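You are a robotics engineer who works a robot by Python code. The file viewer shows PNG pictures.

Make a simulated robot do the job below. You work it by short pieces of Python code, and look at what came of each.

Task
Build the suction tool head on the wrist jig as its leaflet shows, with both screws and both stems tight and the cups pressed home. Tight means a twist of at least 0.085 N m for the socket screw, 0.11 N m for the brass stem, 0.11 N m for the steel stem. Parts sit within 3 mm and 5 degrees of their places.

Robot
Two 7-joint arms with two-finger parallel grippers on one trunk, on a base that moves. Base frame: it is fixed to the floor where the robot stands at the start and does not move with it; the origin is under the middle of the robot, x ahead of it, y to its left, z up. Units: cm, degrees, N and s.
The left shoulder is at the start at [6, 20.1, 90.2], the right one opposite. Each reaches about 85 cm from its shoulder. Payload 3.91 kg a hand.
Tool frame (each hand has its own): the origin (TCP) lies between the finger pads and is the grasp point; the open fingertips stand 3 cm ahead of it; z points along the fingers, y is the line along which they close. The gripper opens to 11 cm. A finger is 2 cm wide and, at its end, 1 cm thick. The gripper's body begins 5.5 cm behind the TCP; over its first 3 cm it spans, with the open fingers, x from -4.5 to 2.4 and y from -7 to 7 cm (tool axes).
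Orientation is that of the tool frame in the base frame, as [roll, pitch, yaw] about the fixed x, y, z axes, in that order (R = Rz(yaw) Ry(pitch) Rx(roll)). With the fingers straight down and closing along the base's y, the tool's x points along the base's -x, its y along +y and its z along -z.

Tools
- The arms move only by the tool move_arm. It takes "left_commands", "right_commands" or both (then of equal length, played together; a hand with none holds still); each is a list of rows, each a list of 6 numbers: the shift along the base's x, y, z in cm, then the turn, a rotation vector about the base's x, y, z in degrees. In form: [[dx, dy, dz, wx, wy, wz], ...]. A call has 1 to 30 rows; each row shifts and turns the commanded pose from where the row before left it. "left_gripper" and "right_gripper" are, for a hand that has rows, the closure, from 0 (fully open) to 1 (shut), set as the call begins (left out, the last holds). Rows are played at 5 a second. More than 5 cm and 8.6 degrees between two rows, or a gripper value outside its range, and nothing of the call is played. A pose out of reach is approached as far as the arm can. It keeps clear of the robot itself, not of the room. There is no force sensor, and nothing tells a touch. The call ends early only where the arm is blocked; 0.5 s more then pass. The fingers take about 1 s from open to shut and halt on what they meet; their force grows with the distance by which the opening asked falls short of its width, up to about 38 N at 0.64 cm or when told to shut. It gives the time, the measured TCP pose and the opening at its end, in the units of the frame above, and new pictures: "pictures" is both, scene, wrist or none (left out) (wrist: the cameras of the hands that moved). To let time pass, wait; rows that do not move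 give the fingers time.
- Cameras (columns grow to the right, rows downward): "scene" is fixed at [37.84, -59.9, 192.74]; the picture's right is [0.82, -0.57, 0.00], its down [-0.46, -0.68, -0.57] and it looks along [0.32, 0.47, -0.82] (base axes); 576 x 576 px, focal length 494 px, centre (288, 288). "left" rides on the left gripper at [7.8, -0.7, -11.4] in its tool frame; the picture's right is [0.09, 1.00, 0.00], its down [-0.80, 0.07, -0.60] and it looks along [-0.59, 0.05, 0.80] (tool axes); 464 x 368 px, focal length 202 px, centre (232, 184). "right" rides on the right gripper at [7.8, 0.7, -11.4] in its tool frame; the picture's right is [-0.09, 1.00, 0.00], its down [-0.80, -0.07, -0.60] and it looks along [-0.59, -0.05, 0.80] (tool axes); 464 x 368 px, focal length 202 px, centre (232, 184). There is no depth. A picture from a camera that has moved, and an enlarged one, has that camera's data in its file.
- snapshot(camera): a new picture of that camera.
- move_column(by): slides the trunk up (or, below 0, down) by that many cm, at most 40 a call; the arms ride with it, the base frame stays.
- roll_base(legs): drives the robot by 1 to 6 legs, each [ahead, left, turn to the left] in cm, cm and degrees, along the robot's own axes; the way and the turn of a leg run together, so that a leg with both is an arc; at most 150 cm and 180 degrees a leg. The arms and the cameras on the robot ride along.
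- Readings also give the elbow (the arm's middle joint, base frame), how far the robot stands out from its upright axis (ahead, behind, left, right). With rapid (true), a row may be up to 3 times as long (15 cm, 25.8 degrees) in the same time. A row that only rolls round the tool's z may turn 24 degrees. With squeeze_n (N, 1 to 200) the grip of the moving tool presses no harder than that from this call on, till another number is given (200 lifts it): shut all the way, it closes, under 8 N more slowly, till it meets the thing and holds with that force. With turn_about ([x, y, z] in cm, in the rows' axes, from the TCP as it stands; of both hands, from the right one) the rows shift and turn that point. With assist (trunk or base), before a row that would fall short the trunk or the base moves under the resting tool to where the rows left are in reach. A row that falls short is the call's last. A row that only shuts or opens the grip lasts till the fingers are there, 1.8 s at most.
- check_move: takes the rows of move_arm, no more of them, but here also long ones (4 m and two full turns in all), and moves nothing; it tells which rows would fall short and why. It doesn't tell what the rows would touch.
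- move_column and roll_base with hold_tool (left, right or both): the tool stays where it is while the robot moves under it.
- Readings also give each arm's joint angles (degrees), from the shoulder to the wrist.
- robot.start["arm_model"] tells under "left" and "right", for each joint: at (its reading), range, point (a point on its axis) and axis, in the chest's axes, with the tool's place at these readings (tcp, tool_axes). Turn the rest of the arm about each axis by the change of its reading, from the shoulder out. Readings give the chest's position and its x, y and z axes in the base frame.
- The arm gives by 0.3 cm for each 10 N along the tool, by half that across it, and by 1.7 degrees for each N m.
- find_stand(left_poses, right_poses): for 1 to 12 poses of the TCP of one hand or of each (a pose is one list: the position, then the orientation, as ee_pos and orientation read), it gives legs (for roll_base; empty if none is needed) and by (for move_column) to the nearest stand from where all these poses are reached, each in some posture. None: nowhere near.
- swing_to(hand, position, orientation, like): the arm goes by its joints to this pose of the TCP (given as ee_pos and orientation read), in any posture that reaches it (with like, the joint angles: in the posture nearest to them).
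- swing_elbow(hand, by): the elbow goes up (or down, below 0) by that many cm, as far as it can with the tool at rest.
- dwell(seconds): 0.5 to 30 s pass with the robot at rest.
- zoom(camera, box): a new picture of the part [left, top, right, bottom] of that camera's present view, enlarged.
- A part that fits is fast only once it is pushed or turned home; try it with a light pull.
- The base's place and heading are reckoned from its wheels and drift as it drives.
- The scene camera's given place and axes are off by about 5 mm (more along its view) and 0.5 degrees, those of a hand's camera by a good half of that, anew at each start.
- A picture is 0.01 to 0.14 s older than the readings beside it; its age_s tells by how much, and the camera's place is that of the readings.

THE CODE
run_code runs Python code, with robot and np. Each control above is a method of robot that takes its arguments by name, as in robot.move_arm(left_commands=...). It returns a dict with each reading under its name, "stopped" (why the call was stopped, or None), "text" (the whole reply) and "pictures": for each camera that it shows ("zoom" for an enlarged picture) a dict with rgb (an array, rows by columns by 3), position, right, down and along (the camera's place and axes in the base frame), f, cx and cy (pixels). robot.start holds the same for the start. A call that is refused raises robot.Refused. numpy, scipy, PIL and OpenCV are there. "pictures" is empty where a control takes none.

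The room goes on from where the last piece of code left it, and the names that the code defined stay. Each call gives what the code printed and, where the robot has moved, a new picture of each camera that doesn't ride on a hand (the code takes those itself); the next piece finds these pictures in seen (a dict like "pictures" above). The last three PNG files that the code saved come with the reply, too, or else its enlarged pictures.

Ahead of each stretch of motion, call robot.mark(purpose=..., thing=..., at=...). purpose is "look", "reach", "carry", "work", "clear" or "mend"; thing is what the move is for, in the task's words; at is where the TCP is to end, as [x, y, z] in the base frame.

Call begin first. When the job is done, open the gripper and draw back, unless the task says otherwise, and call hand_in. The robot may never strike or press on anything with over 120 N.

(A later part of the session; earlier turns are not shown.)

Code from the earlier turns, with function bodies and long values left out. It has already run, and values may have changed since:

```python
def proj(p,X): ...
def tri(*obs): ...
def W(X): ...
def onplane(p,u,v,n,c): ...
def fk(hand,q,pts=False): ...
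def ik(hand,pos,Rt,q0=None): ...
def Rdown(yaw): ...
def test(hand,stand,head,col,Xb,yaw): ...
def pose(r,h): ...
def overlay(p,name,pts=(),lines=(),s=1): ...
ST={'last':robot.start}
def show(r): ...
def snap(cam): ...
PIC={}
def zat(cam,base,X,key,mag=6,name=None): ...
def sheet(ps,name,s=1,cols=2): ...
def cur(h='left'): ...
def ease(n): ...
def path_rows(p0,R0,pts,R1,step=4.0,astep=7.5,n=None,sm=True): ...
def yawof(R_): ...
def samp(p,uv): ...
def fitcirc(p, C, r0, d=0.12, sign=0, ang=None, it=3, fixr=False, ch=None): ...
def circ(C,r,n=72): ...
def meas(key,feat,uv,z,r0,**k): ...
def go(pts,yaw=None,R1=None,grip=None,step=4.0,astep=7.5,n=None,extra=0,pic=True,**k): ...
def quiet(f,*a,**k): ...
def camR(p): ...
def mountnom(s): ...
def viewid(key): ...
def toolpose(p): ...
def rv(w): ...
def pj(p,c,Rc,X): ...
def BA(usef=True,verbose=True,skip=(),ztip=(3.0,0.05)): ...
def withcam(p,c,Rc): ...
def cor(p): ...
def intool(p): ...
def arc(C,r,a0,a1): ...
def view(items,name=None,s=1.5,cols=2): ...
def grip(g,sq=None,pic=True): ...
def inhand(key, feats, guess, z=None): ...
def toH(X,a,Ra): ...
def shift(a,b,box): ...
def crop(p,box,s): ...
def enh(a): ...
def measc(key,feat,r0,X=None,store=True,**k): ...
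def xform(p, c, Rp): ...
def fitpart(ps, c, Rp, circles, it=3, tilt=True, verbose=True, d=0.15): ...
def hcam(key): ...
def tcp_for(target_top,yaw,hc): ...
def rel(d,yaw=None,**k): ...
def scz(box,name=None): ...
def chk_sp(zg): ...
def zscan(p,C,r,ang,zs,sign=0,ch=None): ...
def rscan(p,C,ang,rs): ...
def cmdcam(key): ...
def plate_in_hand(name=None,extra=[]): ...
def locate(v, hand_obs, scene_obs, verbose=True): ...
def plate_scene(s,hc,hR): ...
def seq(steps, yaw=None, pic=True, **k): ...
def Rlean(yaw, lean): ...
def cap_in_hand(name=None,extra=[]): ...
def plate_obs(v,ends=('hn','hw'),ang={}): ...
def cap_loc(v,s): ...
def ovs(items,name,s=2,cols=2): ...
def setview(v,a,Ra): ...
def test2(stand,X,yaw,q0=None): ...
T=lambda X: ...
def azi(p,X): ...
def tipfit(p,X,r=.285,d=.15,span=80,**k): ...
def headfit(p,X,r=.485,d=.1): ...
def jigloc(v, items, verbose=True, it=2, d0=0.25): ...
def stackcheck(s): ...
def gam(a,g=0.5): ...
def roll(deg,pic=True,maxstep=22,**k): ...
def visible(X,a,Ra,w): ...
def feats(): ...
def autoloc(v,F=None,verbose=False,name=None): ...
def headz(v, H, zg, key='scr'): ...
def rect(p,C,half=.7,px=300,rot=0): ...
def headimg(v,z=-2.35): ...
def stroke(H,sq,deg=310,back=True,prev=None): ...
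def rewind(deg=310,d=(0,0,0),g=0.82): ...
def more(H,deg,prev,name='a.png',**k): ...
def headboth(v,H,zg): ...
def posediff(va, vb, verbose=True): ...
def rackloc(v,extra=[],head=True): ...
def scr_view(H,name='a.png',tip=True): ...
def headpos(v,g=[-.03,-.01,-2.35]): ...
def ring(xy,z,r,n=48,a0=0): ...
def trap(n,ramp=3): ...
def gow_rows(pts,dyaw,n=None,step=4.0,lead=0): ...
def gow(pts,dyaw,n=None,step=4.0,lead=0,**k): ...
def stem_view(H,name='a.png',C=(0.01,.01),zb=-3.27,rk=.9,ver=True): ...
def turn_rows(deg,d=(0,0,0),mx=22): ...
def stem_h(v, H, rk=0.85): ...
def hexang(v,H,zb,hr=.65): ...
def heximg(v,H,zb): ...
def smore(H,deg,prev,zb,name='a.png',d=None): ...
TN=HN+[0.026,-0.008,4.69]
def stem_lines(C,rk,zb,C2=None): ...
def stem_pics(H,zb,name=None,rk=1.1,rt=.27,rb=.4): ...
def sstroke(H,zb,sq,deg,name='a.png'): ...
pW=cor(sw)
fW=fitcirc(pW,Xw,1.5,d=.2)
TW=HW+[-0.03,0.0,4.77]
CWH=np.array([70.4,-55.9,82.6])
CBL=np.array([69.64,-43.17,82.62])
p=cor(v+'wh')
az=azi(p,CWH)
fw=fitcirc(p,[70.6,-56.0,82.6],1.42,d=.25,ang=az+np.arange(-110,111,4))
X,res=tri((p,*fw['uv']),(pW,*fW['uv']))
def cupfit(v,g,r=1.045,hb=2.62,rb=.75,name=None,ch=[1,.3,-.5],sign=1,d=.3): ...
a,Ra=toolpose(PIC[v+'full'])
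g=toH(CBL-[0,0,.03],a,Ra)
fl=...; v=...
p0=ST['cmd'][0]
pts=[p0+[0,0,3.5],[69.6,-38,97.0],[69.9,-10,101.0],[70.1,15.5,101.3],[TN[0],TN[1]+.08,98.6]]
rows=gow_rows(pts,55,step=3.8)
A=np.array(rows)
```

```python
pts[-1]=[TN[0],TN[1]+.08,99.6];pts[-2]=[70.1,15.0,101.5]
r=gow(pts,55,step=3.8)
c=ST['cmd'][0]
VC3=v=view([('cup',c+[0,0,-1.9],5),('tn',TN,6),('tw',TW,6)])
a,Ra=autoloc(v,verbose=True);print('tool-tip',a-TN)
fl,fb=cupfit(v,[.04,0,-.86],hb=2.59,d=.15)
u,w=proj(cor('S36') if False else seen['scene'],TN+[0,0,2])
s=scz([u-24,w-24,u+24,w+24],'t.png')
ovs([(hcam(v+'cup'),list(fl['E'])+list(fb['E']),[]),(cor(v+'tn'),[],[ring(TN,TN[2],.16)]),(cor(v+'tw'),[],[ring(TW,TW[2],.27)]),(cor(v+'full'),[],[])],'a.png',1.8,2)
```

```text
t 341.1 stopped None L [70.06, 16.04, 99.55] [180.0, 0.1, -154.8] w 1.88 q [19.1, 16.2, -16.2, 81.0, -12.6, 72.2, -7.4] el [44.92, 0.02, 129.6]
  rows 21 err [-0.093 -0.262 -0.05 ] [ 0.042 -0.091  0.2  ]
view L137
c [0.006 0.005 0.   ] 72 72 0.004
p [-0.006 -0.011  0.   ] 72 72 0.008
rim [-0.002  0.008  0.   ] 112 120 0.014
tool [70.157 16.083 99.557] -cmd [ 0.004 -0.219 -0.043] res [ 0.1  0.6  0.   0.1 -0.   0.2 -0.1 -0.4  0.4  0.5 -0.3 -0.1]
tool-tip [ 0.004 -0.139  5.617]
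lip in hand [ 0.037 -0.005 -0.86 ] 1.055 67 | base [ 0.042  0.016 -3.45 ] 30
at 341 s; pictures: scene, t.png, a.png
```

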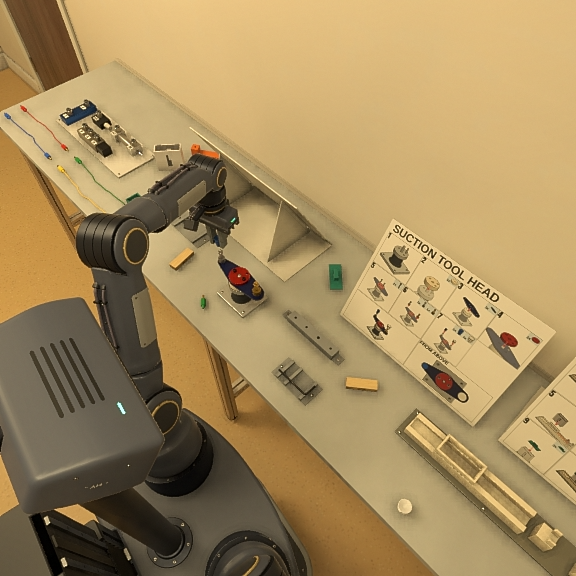

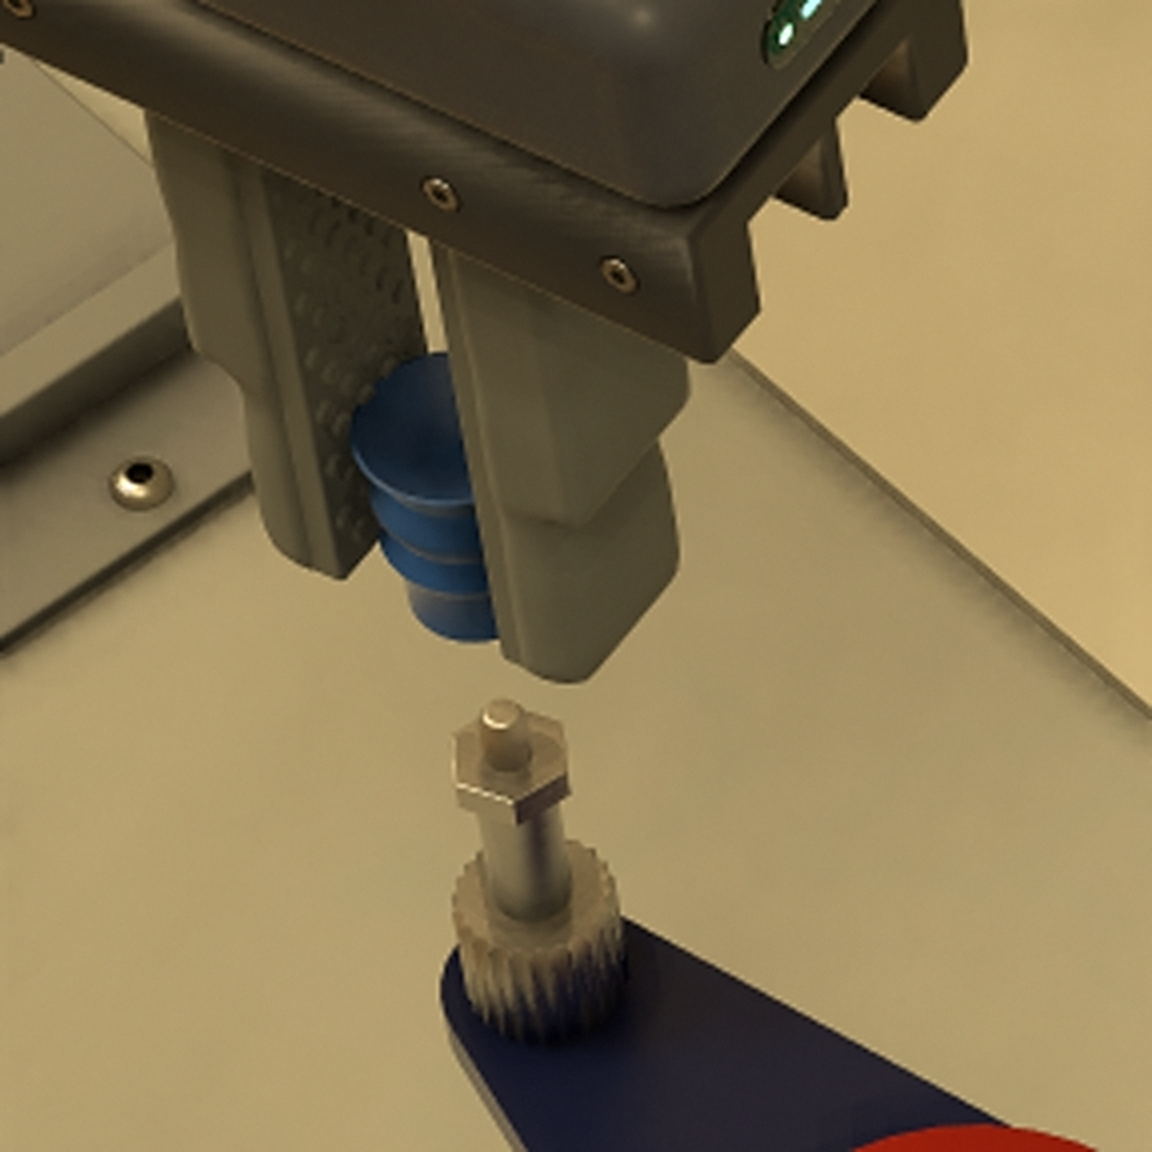

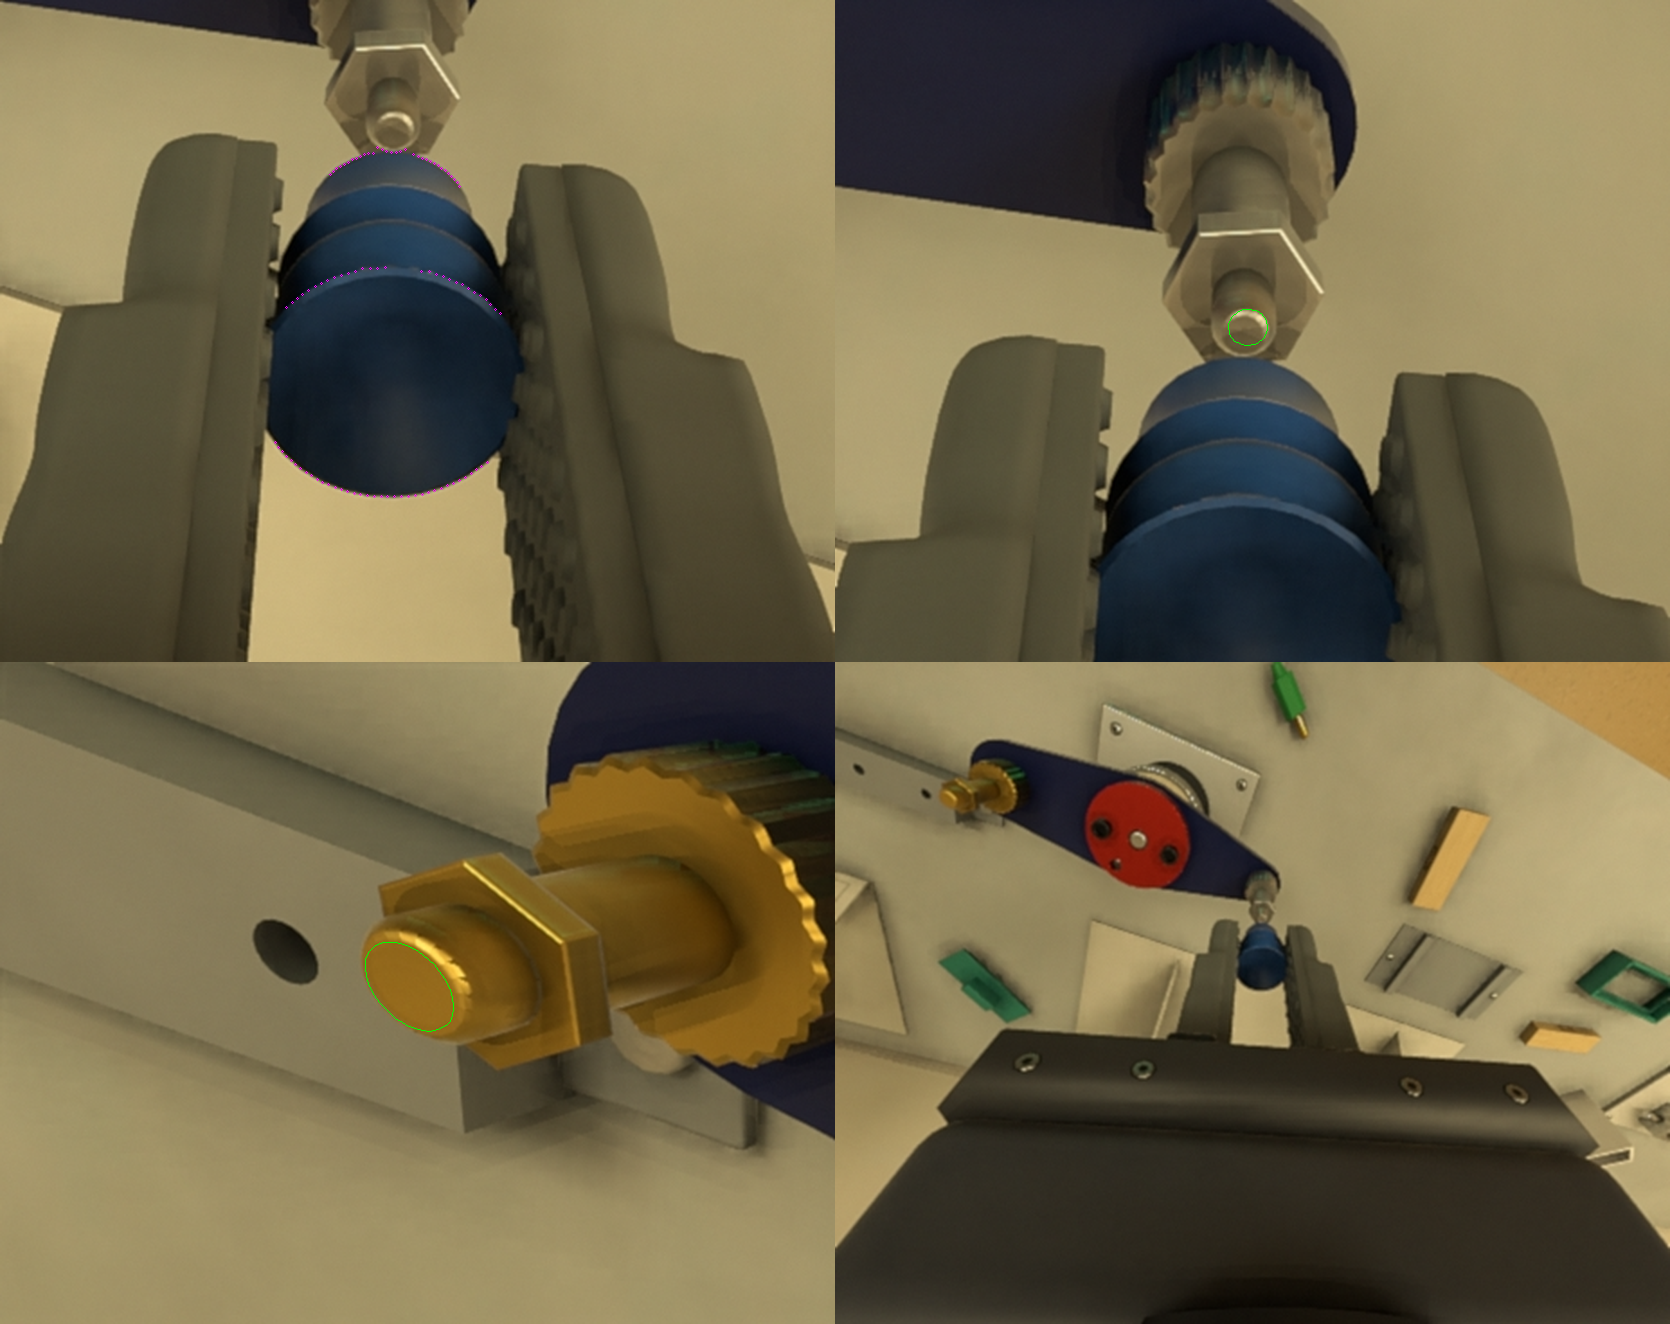

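```python
pS=cor(s)
ft=fitcirc(pS,TN,.17,d=.1,sign=-1);print('tip in scene',ft['C']-TN,ft['r'],ft['n'])
dS=ft['C']-TN
Wd=lambda Xh:a+Ra@Rdown(0).T@np.array(Xh)
Bw=Wd(fb['C']);Lw=Wd(fl['C']);azs=azi(pS,Bw);print('az',azs)
f1=fitcirc(pS,Bw+dS,.75,d=.15,sign=1,ang=azs+np.arange(-75,11,3),fixr=True);f2=fitcirc(pS,Lw+dS,1.05,d=.15,sign=0,ang=azs+np.arange(-80,0,3),fixr=True)
print('base scene-hand',f1['C']-dS-Bw,f1['n'],f1['sd'],'lip',f2['C']-dS-Lw,f2['n'],f2['sd'])
for f,Xw in((f1,Bw),(f2,Lw)):
    X,res=tri((pS,*proj(pS,f['C']-dS)),(cor(v+'cup'),*proj(cor(v+'cup'),Xw)));print('tri',X-TN,'in hand',toH(X,a,Ra),res)
print('base-tip (hand only)',Bw-TN)
im=ovs([(pS,list(f1['E'])+list(f2['E'])+list(ft['E']),[ring(Bw+dS,Bw[2],.75),ring(Lw+dS,Lw[2],1.05)])],'a.png',2,1)
# hex top height of the steel stem
p=cor(v+'tn');print('barb foot',zscan(p,[TN[0],TN[1],0],.25,azi(p,TN)+np.arange(-30,31,5),np.linspace(92.8,93.7,91)))
print('hex edge',zscan(p,[TN[0],TN[1],0],.6,31.5+180+np.arange(-6,7,2),np.linspace(92.4,93.7,131)))
p=cor(v+'tw');print('brass barb foot',zscan(p,[TW[0],TW[1],0],.4,azi(p,TW)+np.arange(-30,31,5),np.linspace(92.8,93.7,91)))
```

```text
tip in scene [-0.04  -0.059  0.   ] 0.1818865074685228 50
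az -112.91455556986844
base scene-hand [-0.047  0.058  0.   ] 29 0.003970719964696858 lip [-0.047  0.145  0.   ] 19 0.02255979122028348
tri [-0.042 -0.149  2.309] in hand [-0.049  0.009 -3.308] [0.0143501436348224, 0.014350143634832082]
tri [-0.113 -0.226  5.051] in hand [-0.144 -0.029 -0.566] [0.006990731797902936, 0.006990731797890178]
base-tip (hand only) [ 0.038 -0.104  2.167]
barb foot [(93.32, 3.58), (93.61, 2.1), (93.45, 1.41), (92.83, 0.65)]
hex edge [(93.44, 19.34), (93.36, 18.17), (92.82, 1.08), (92.87, 0.97)]
brass barb foot [(92.99, 14.95), (92.91, 8.38), (93.33, 2.55), (93.27, 2.2)]
at 341 s; pictures: a.png
```

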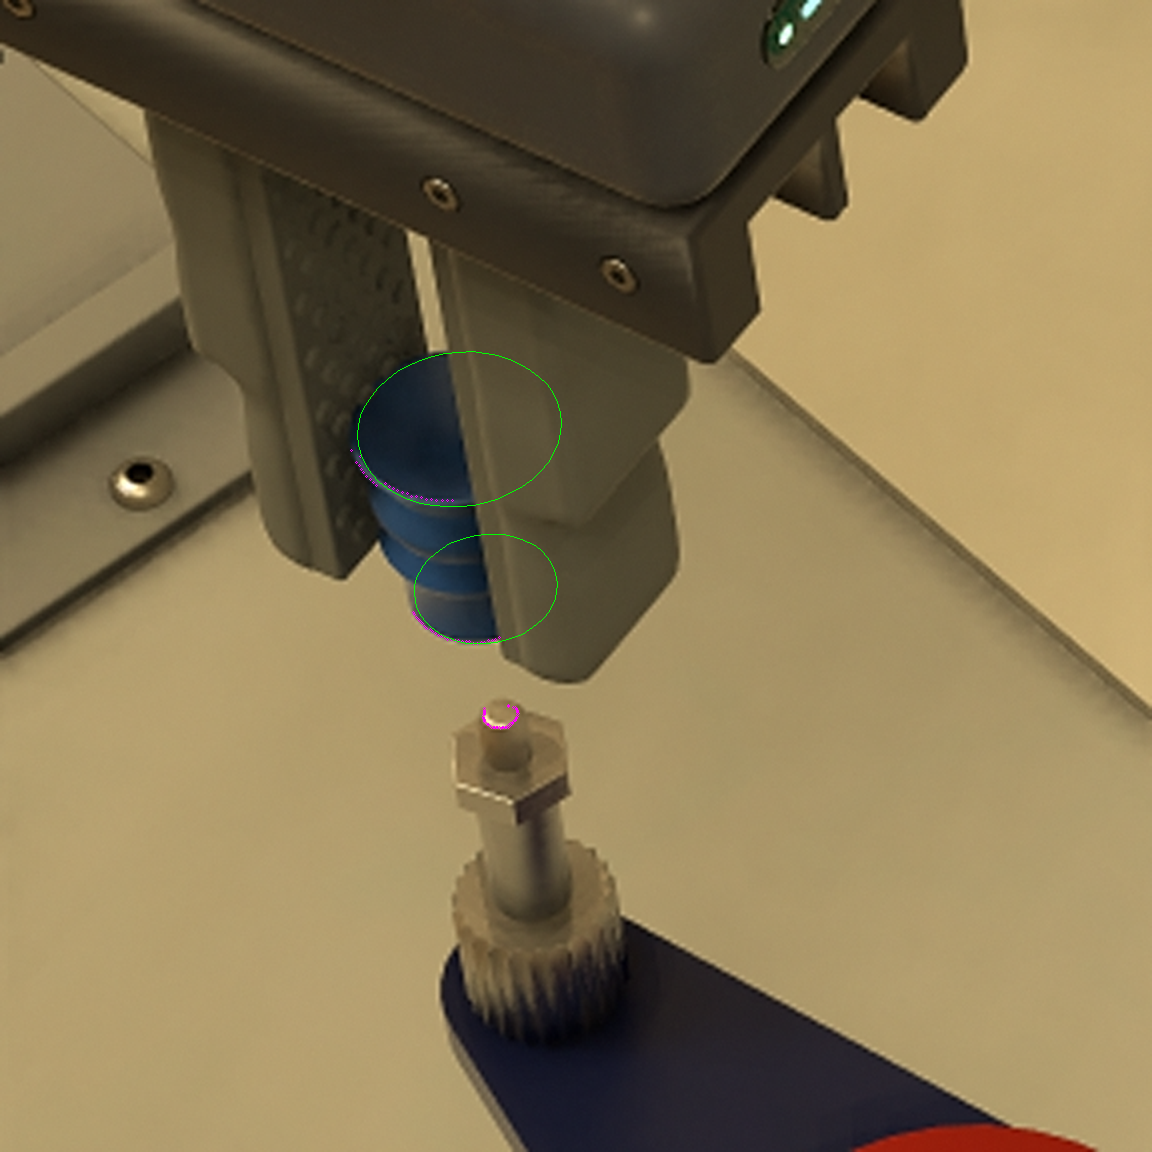

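```python
CUP=dict(g=[0.0,0,-.79],hb=2.59,r=1.045,rb=.75,ch=[1,.3,-.5],sign=1)
def cup_view(T,name='a.png',scene=True):
    c=ST['cmd'][0]
    v=view([('cup',c+[0,0,-1.9],5)]);a,Ra=autoloc(v)
    fl,fb=cupfit(v,CUP['g'],r=CUP['r'],hb=CUP['hb'],rb=CUP['rb'],d=.15,ch=CUP['ch'],sign=CUP['sign'])
    Wd=lambda Xh:a+Ra@Rdown(0).T@np.array(Xh)
    Bw=Wd(fb['C']);Lw=Wd(fl['C']);print('tool-cmd',a-c,'base-tip',Bw-T,'lip-tip',Lw-T)
    u,w=proj(seen['scene'],T+[0,0,.5]);s=scz([u-24,w-24,u+24,w+24],'t.png');pS=cor(s)
    ovs([(hcam(v+'cup'),list(fl['E'])+list(fb['E']),[]),(pS,[],[ring(Bw,Bw[2],CUP['rb']),ring(Lw,Lw[2],CUP['r'])])],name,1.6,2)
    return v,Bw
r=rel([0.0,0.07,-1.9],n=3)
v,Bw=cup_view(TN)
```

```text
t 342.1 stopped None L [70.15, 16.15, 97.55] [180.0, 0.1, -154.8] w 1.88 q [19.8, 17.5, -16.4, 82.5, -12.3, 69.3, -7.6] el [45.85, 0.2, 129.03]
  rows 3 err [-0.003 -0.222 -0.15 ] [ 0.042 -0.091  0.2  ]
view L138
lip in hand [-0.007 -0.009 -0.79 ] 1.0487 73 | base [ 0.002  0.009 -3.38 ] 32
tool-cmd [ 0.108 -0.201 -0.054] base-tip [ 0.11  -0.04   0.326] lip-tip [ 0.106 -0.062  2.916]
at 342 s; pictures: scene, t.png, a.png
```

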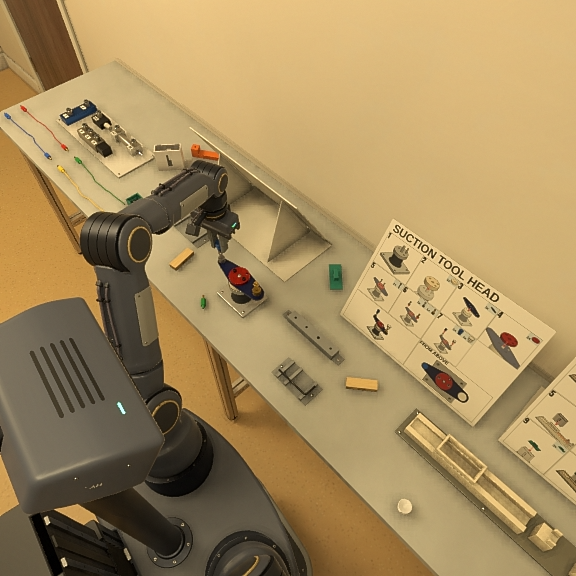

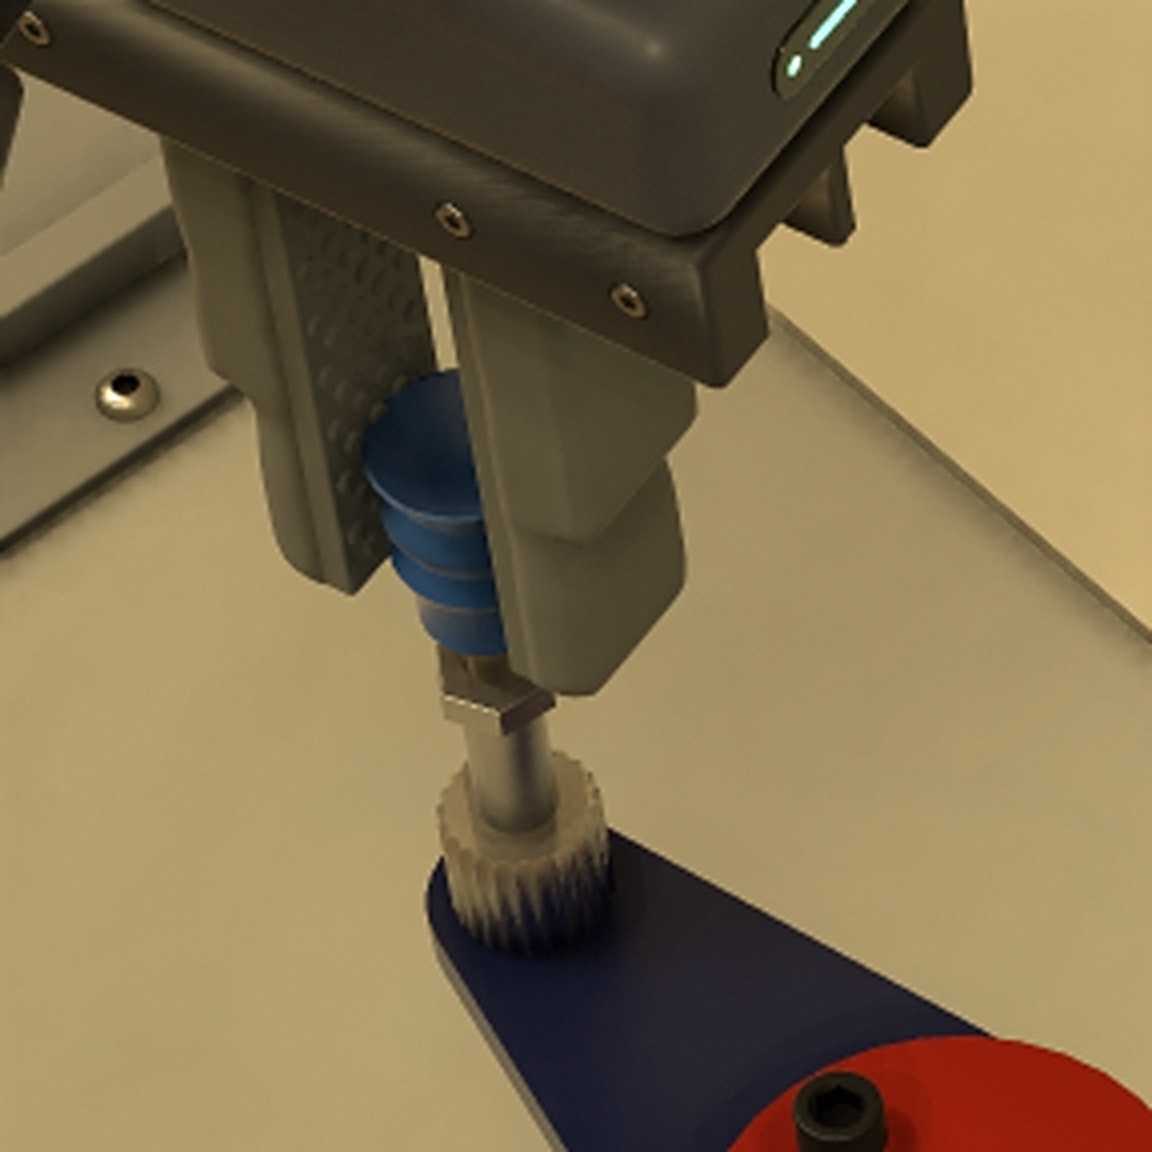

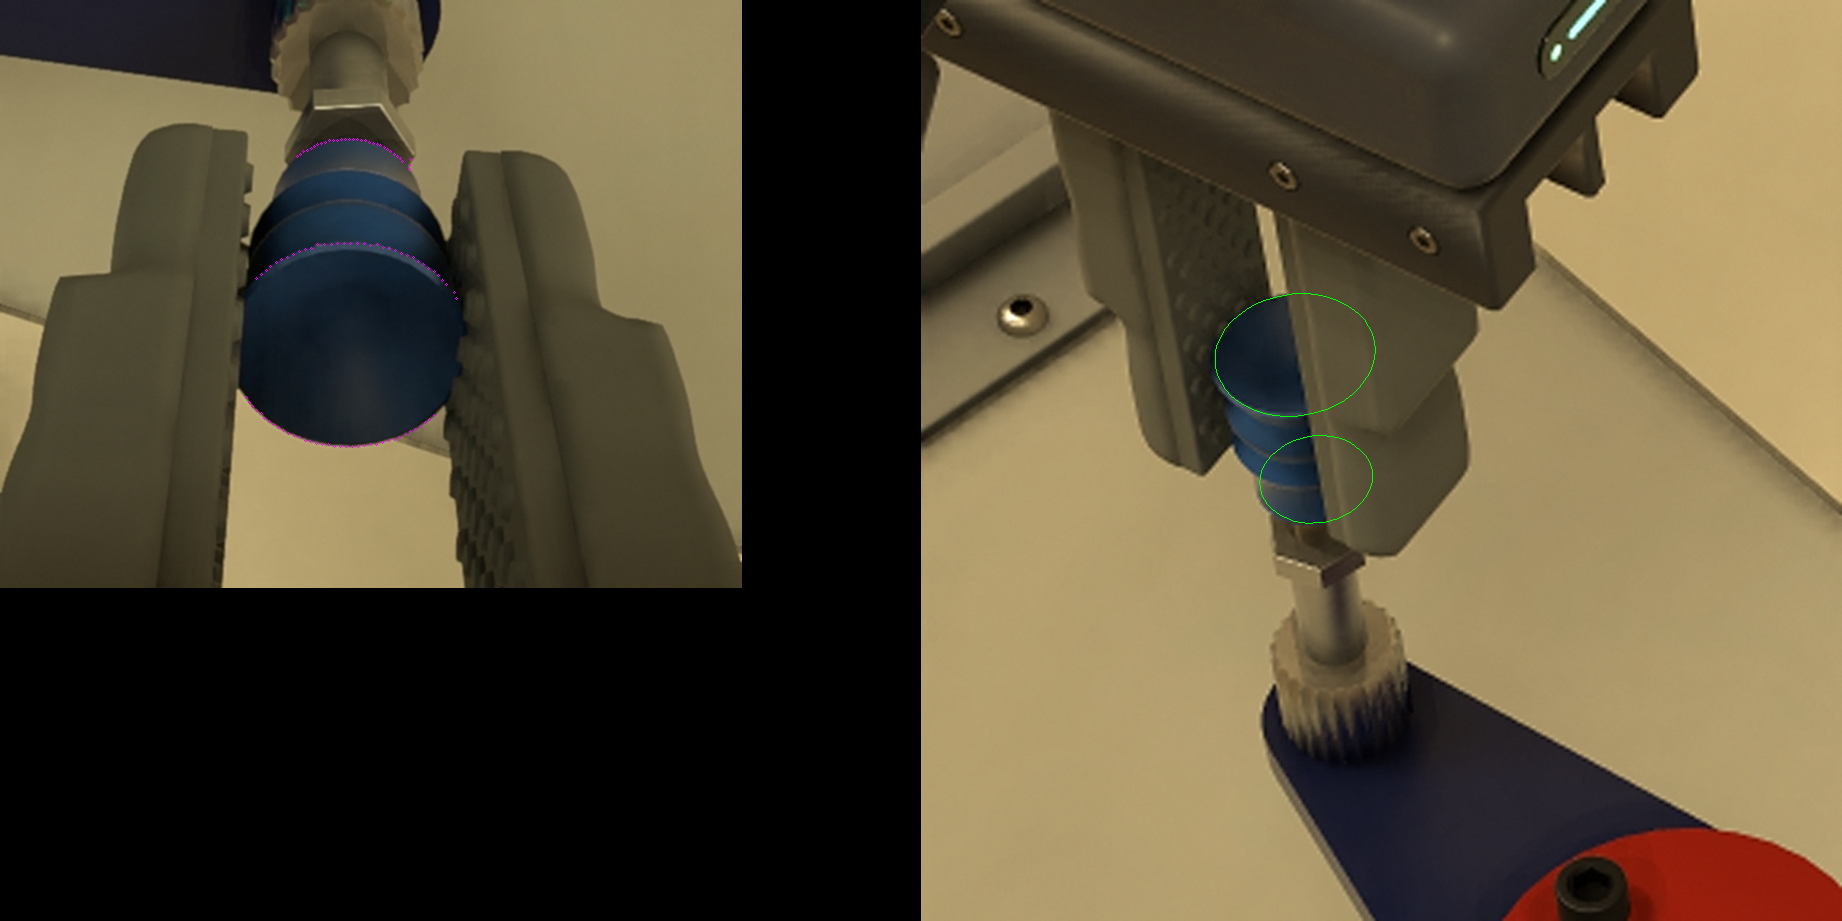

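```python
r=seq([[-0.055,0.02,-0.12],[0,0,-0.25],[0,0,-0.25]])
v,Bw=cup_view(TN)
```

```text
t 343.0 stopped None L [70.09, 16.22, 97.07] [180.0, 0.1, -154.8] w 1.88 q [20.2, 17.7, -16.5, 83.1, -12.2, 68.3, -7.9] el [45.86, 0.09, 129.02]
  rows 3 err [-0.008 -0.172 -0.01 ] [ 0.042 -0.091  0.2  ]
view L139
lip in hand [-0.008 -0.01  -0.79 ] 1.0491 72 | base [-0.05  -0.069 -3.38 ] 23
tool-cmd [ 0.09  -0.143  0.015] base-tip [ 0.024 -0.055 -0.225] lip-tip [0.033 0.015 2.365]
at 343 s; pictures: scene, t.png, a.png
```

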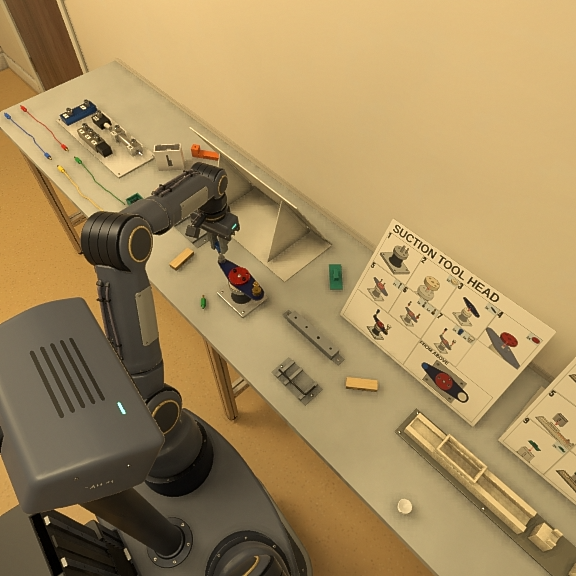

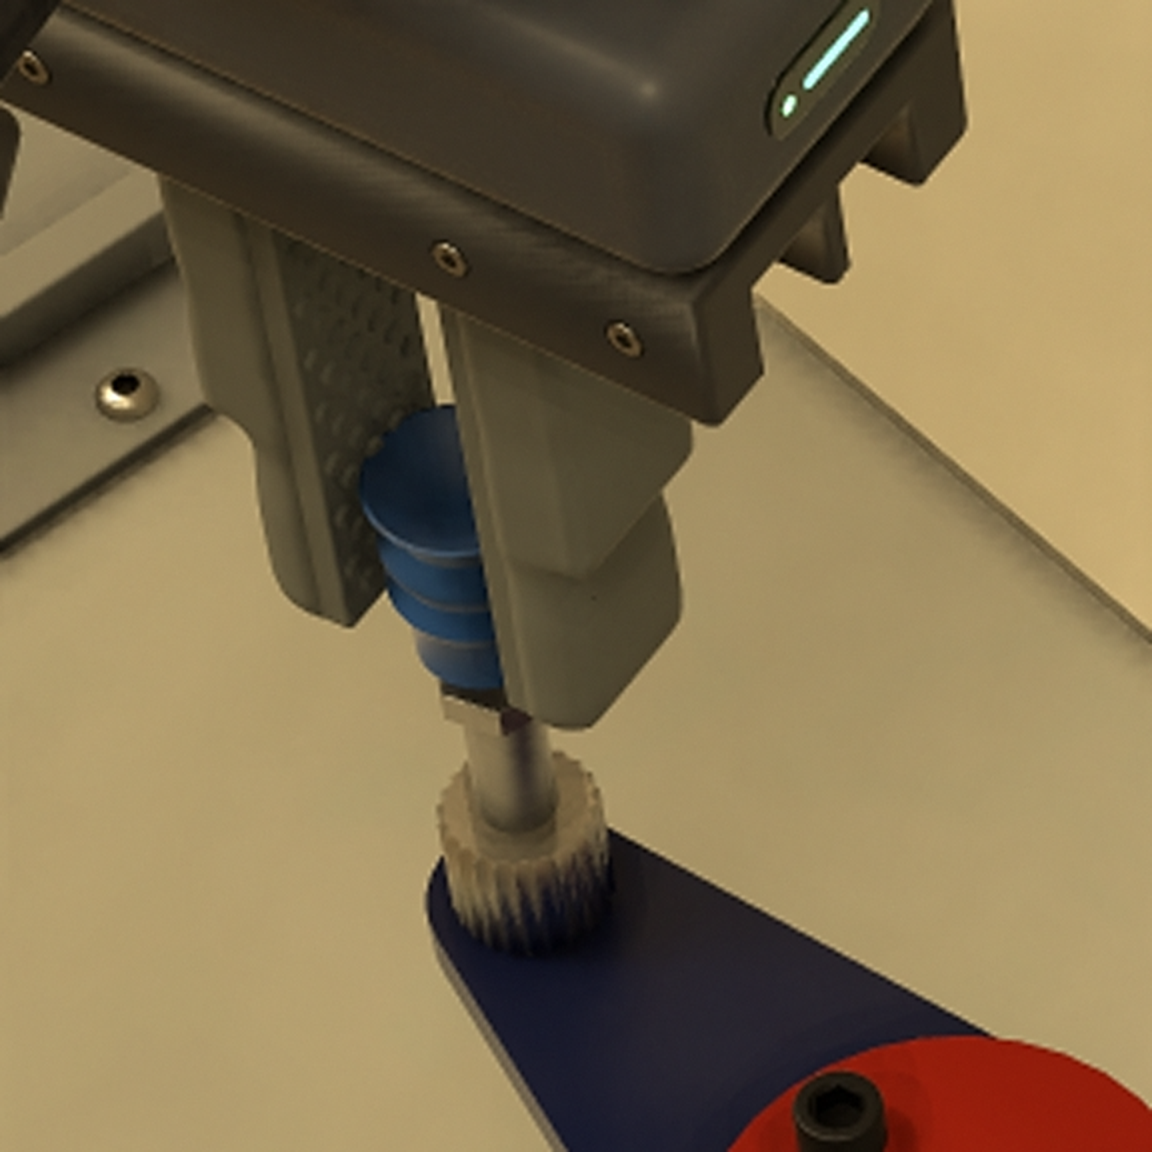

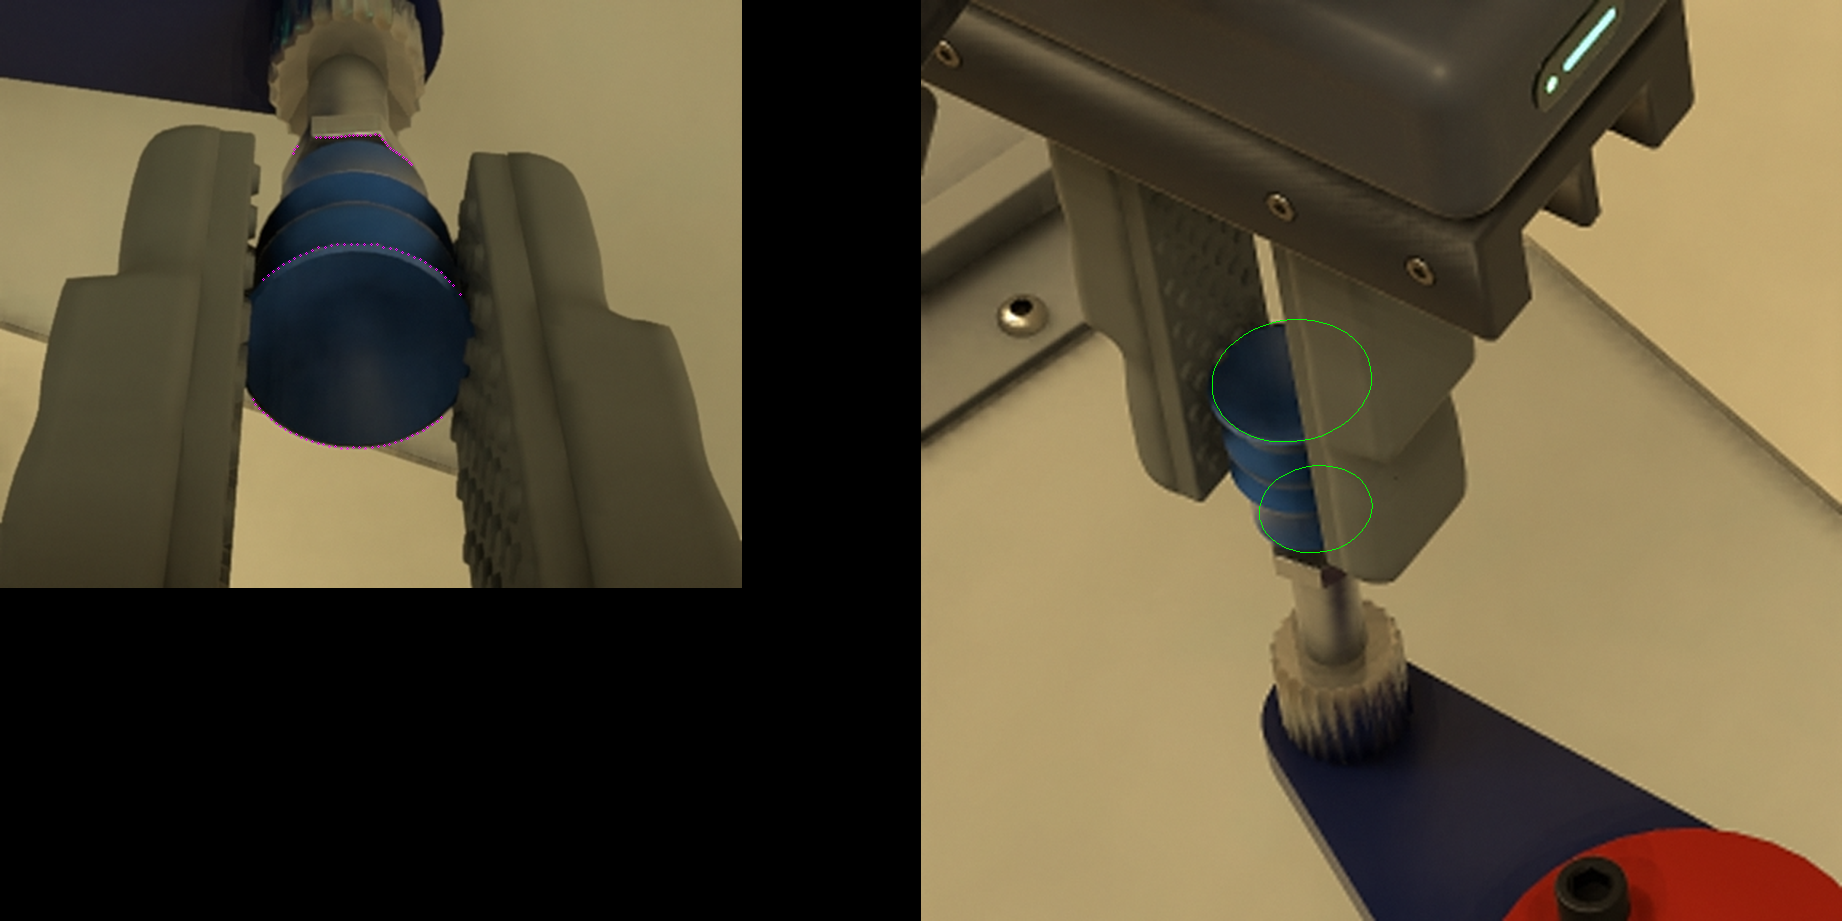

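```python
robot.mark(purpose='work',thing='blue cup',at=[70.13,16.23,96.7])
r=grip(1.0,26,pic=False)
r=seq([[0,0,-0.2],[0,0,-0.25],[0,0,-0.2],[0,0,-0.15]])
v,Bw=cup_view(TN)
```

```text
t 343.8 stopped None L [70.14, 16.19, 97.04] [180.0, 0.0, -154.8] w 1.86 q [20.1, 17.8, -16.4, 83.1, -12.2, 68.3, -7.8] el [45.86, 0.09, 129.02]
t 344.8 stopped None L [70.11, 16.24, 96.6] [-180.0, 0.3, -154.8] w 1.86 q [20.4, 18.0, -16.5, 83.7, -11.9, 67.3, -8.0] el [45.74, 0.48, 129.34]
  rows 4 err [ 0.012 -0.152  0.32 ] [ 0.127 -0.272  0.2  ]
view L140
lip in hand [-0.006 -0.01  -0.79 ] 1.0494 72 | base [ 0.008  0.009 -3.38 ] 31
tool-cmd [ 0.12  -0.203  0.298] base-tip [ 0.081 -0.019 -0.742] lip-tip [ 0.067 -0.044  1.848]
at 345 s; pictures: scene, t.png, a.png
```

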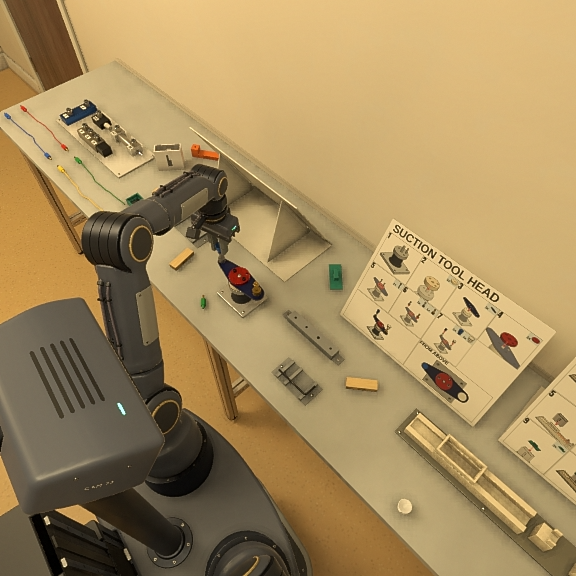

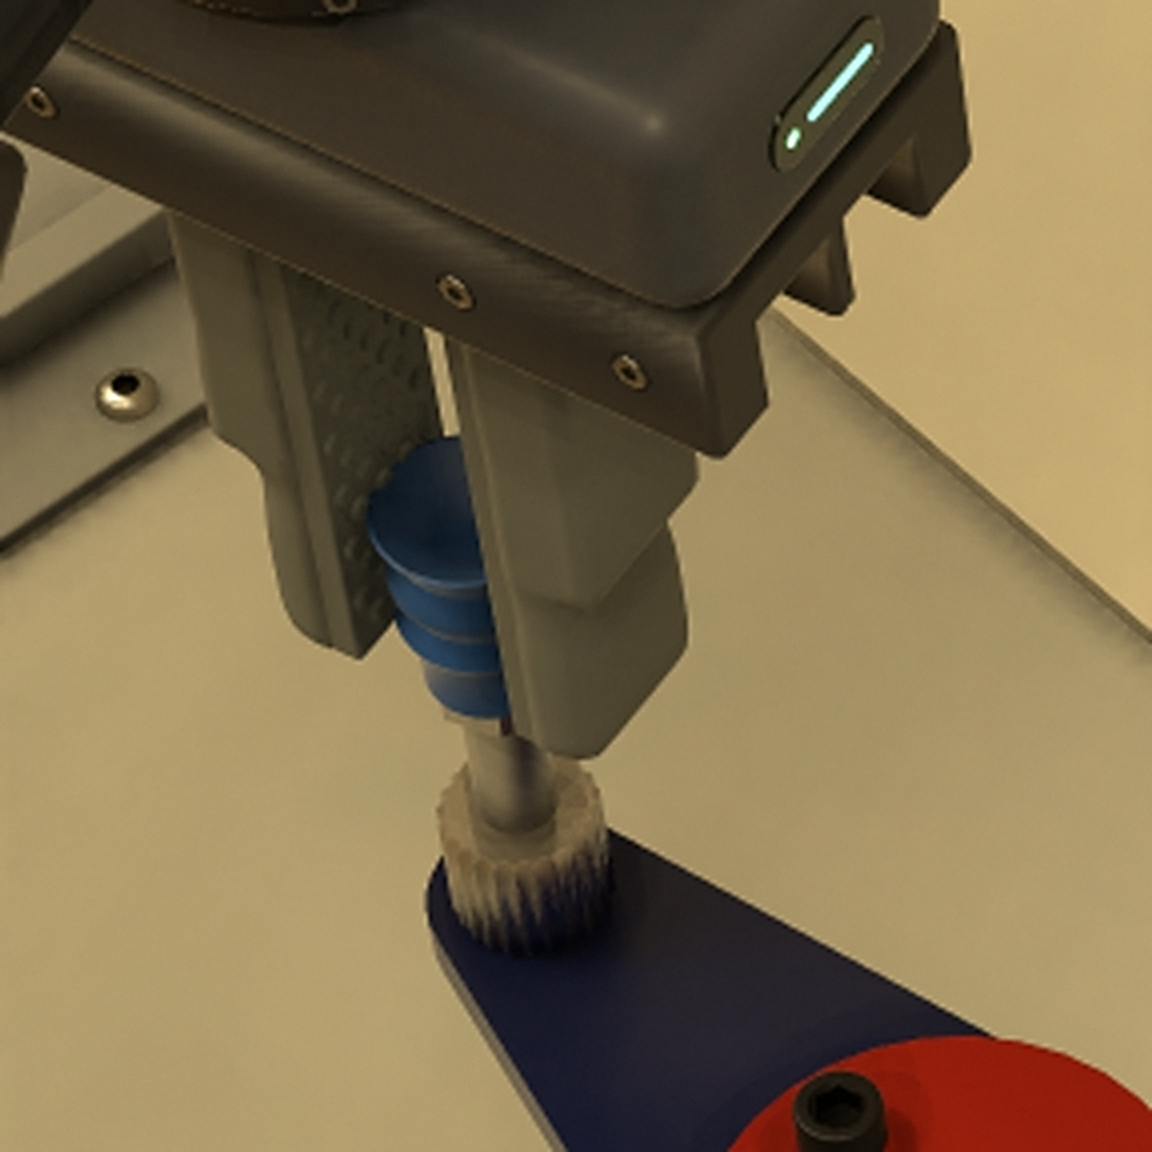

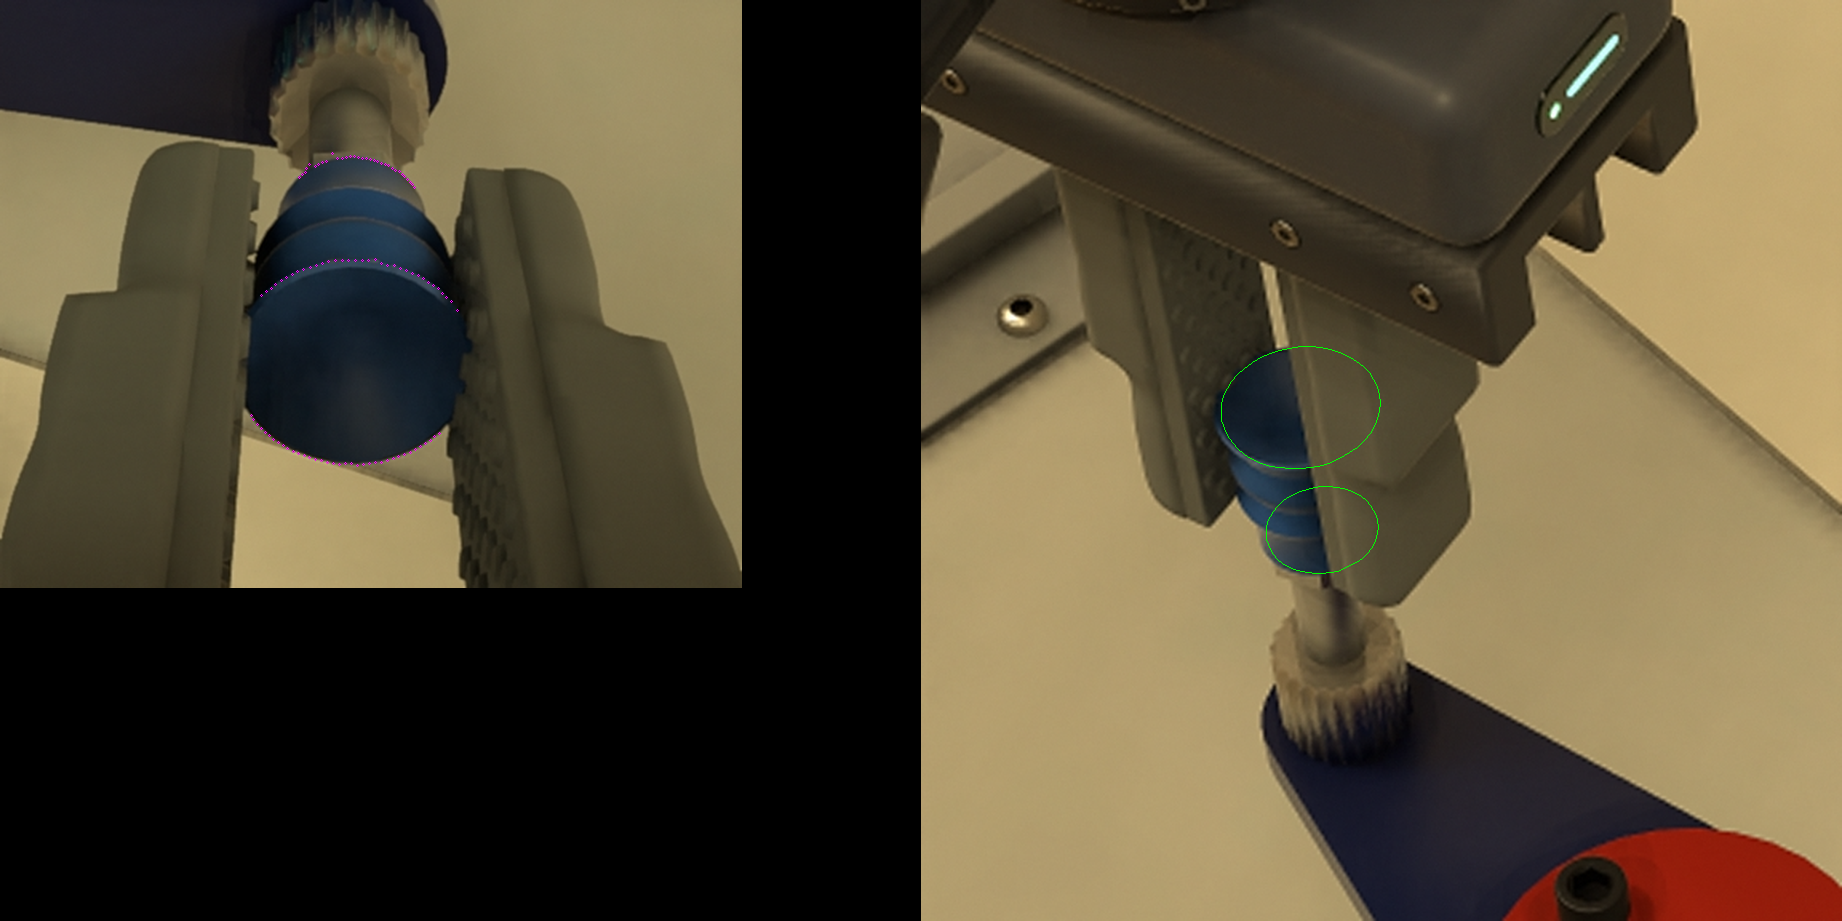

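```python
r=seq([[0,0,-0.2],[0,0,-0.17]])
v,Bw=cup_view(TN)
```

```text
t 345.3 stopped None L [70.1, 16.24, 96.59] [-180.0, 0.3, -154.7] w 1.86 q [20.4, 18.1, -16.5, 83.7, -12.0, 67.1, -7.9] el [45.74, 0.48, 129.34]
  rows 2 err [ 0.002 -0.152  0.68 ] [ 0.127 -0.272  0.3  ]
view L141
lip in hand [-0.006 -0.005 -0.79 ] 1.0497 72 | base [ 0.009  0.004 -3.38 ] 30
tool-cmd [ 0.153 -0.214  0.534] base-tip [ 0.119 -0.034 -0.876] lip-tip [ 0.099 -0.051  1.714]
at 345 s; pictures: scene, t.png, a.png
```

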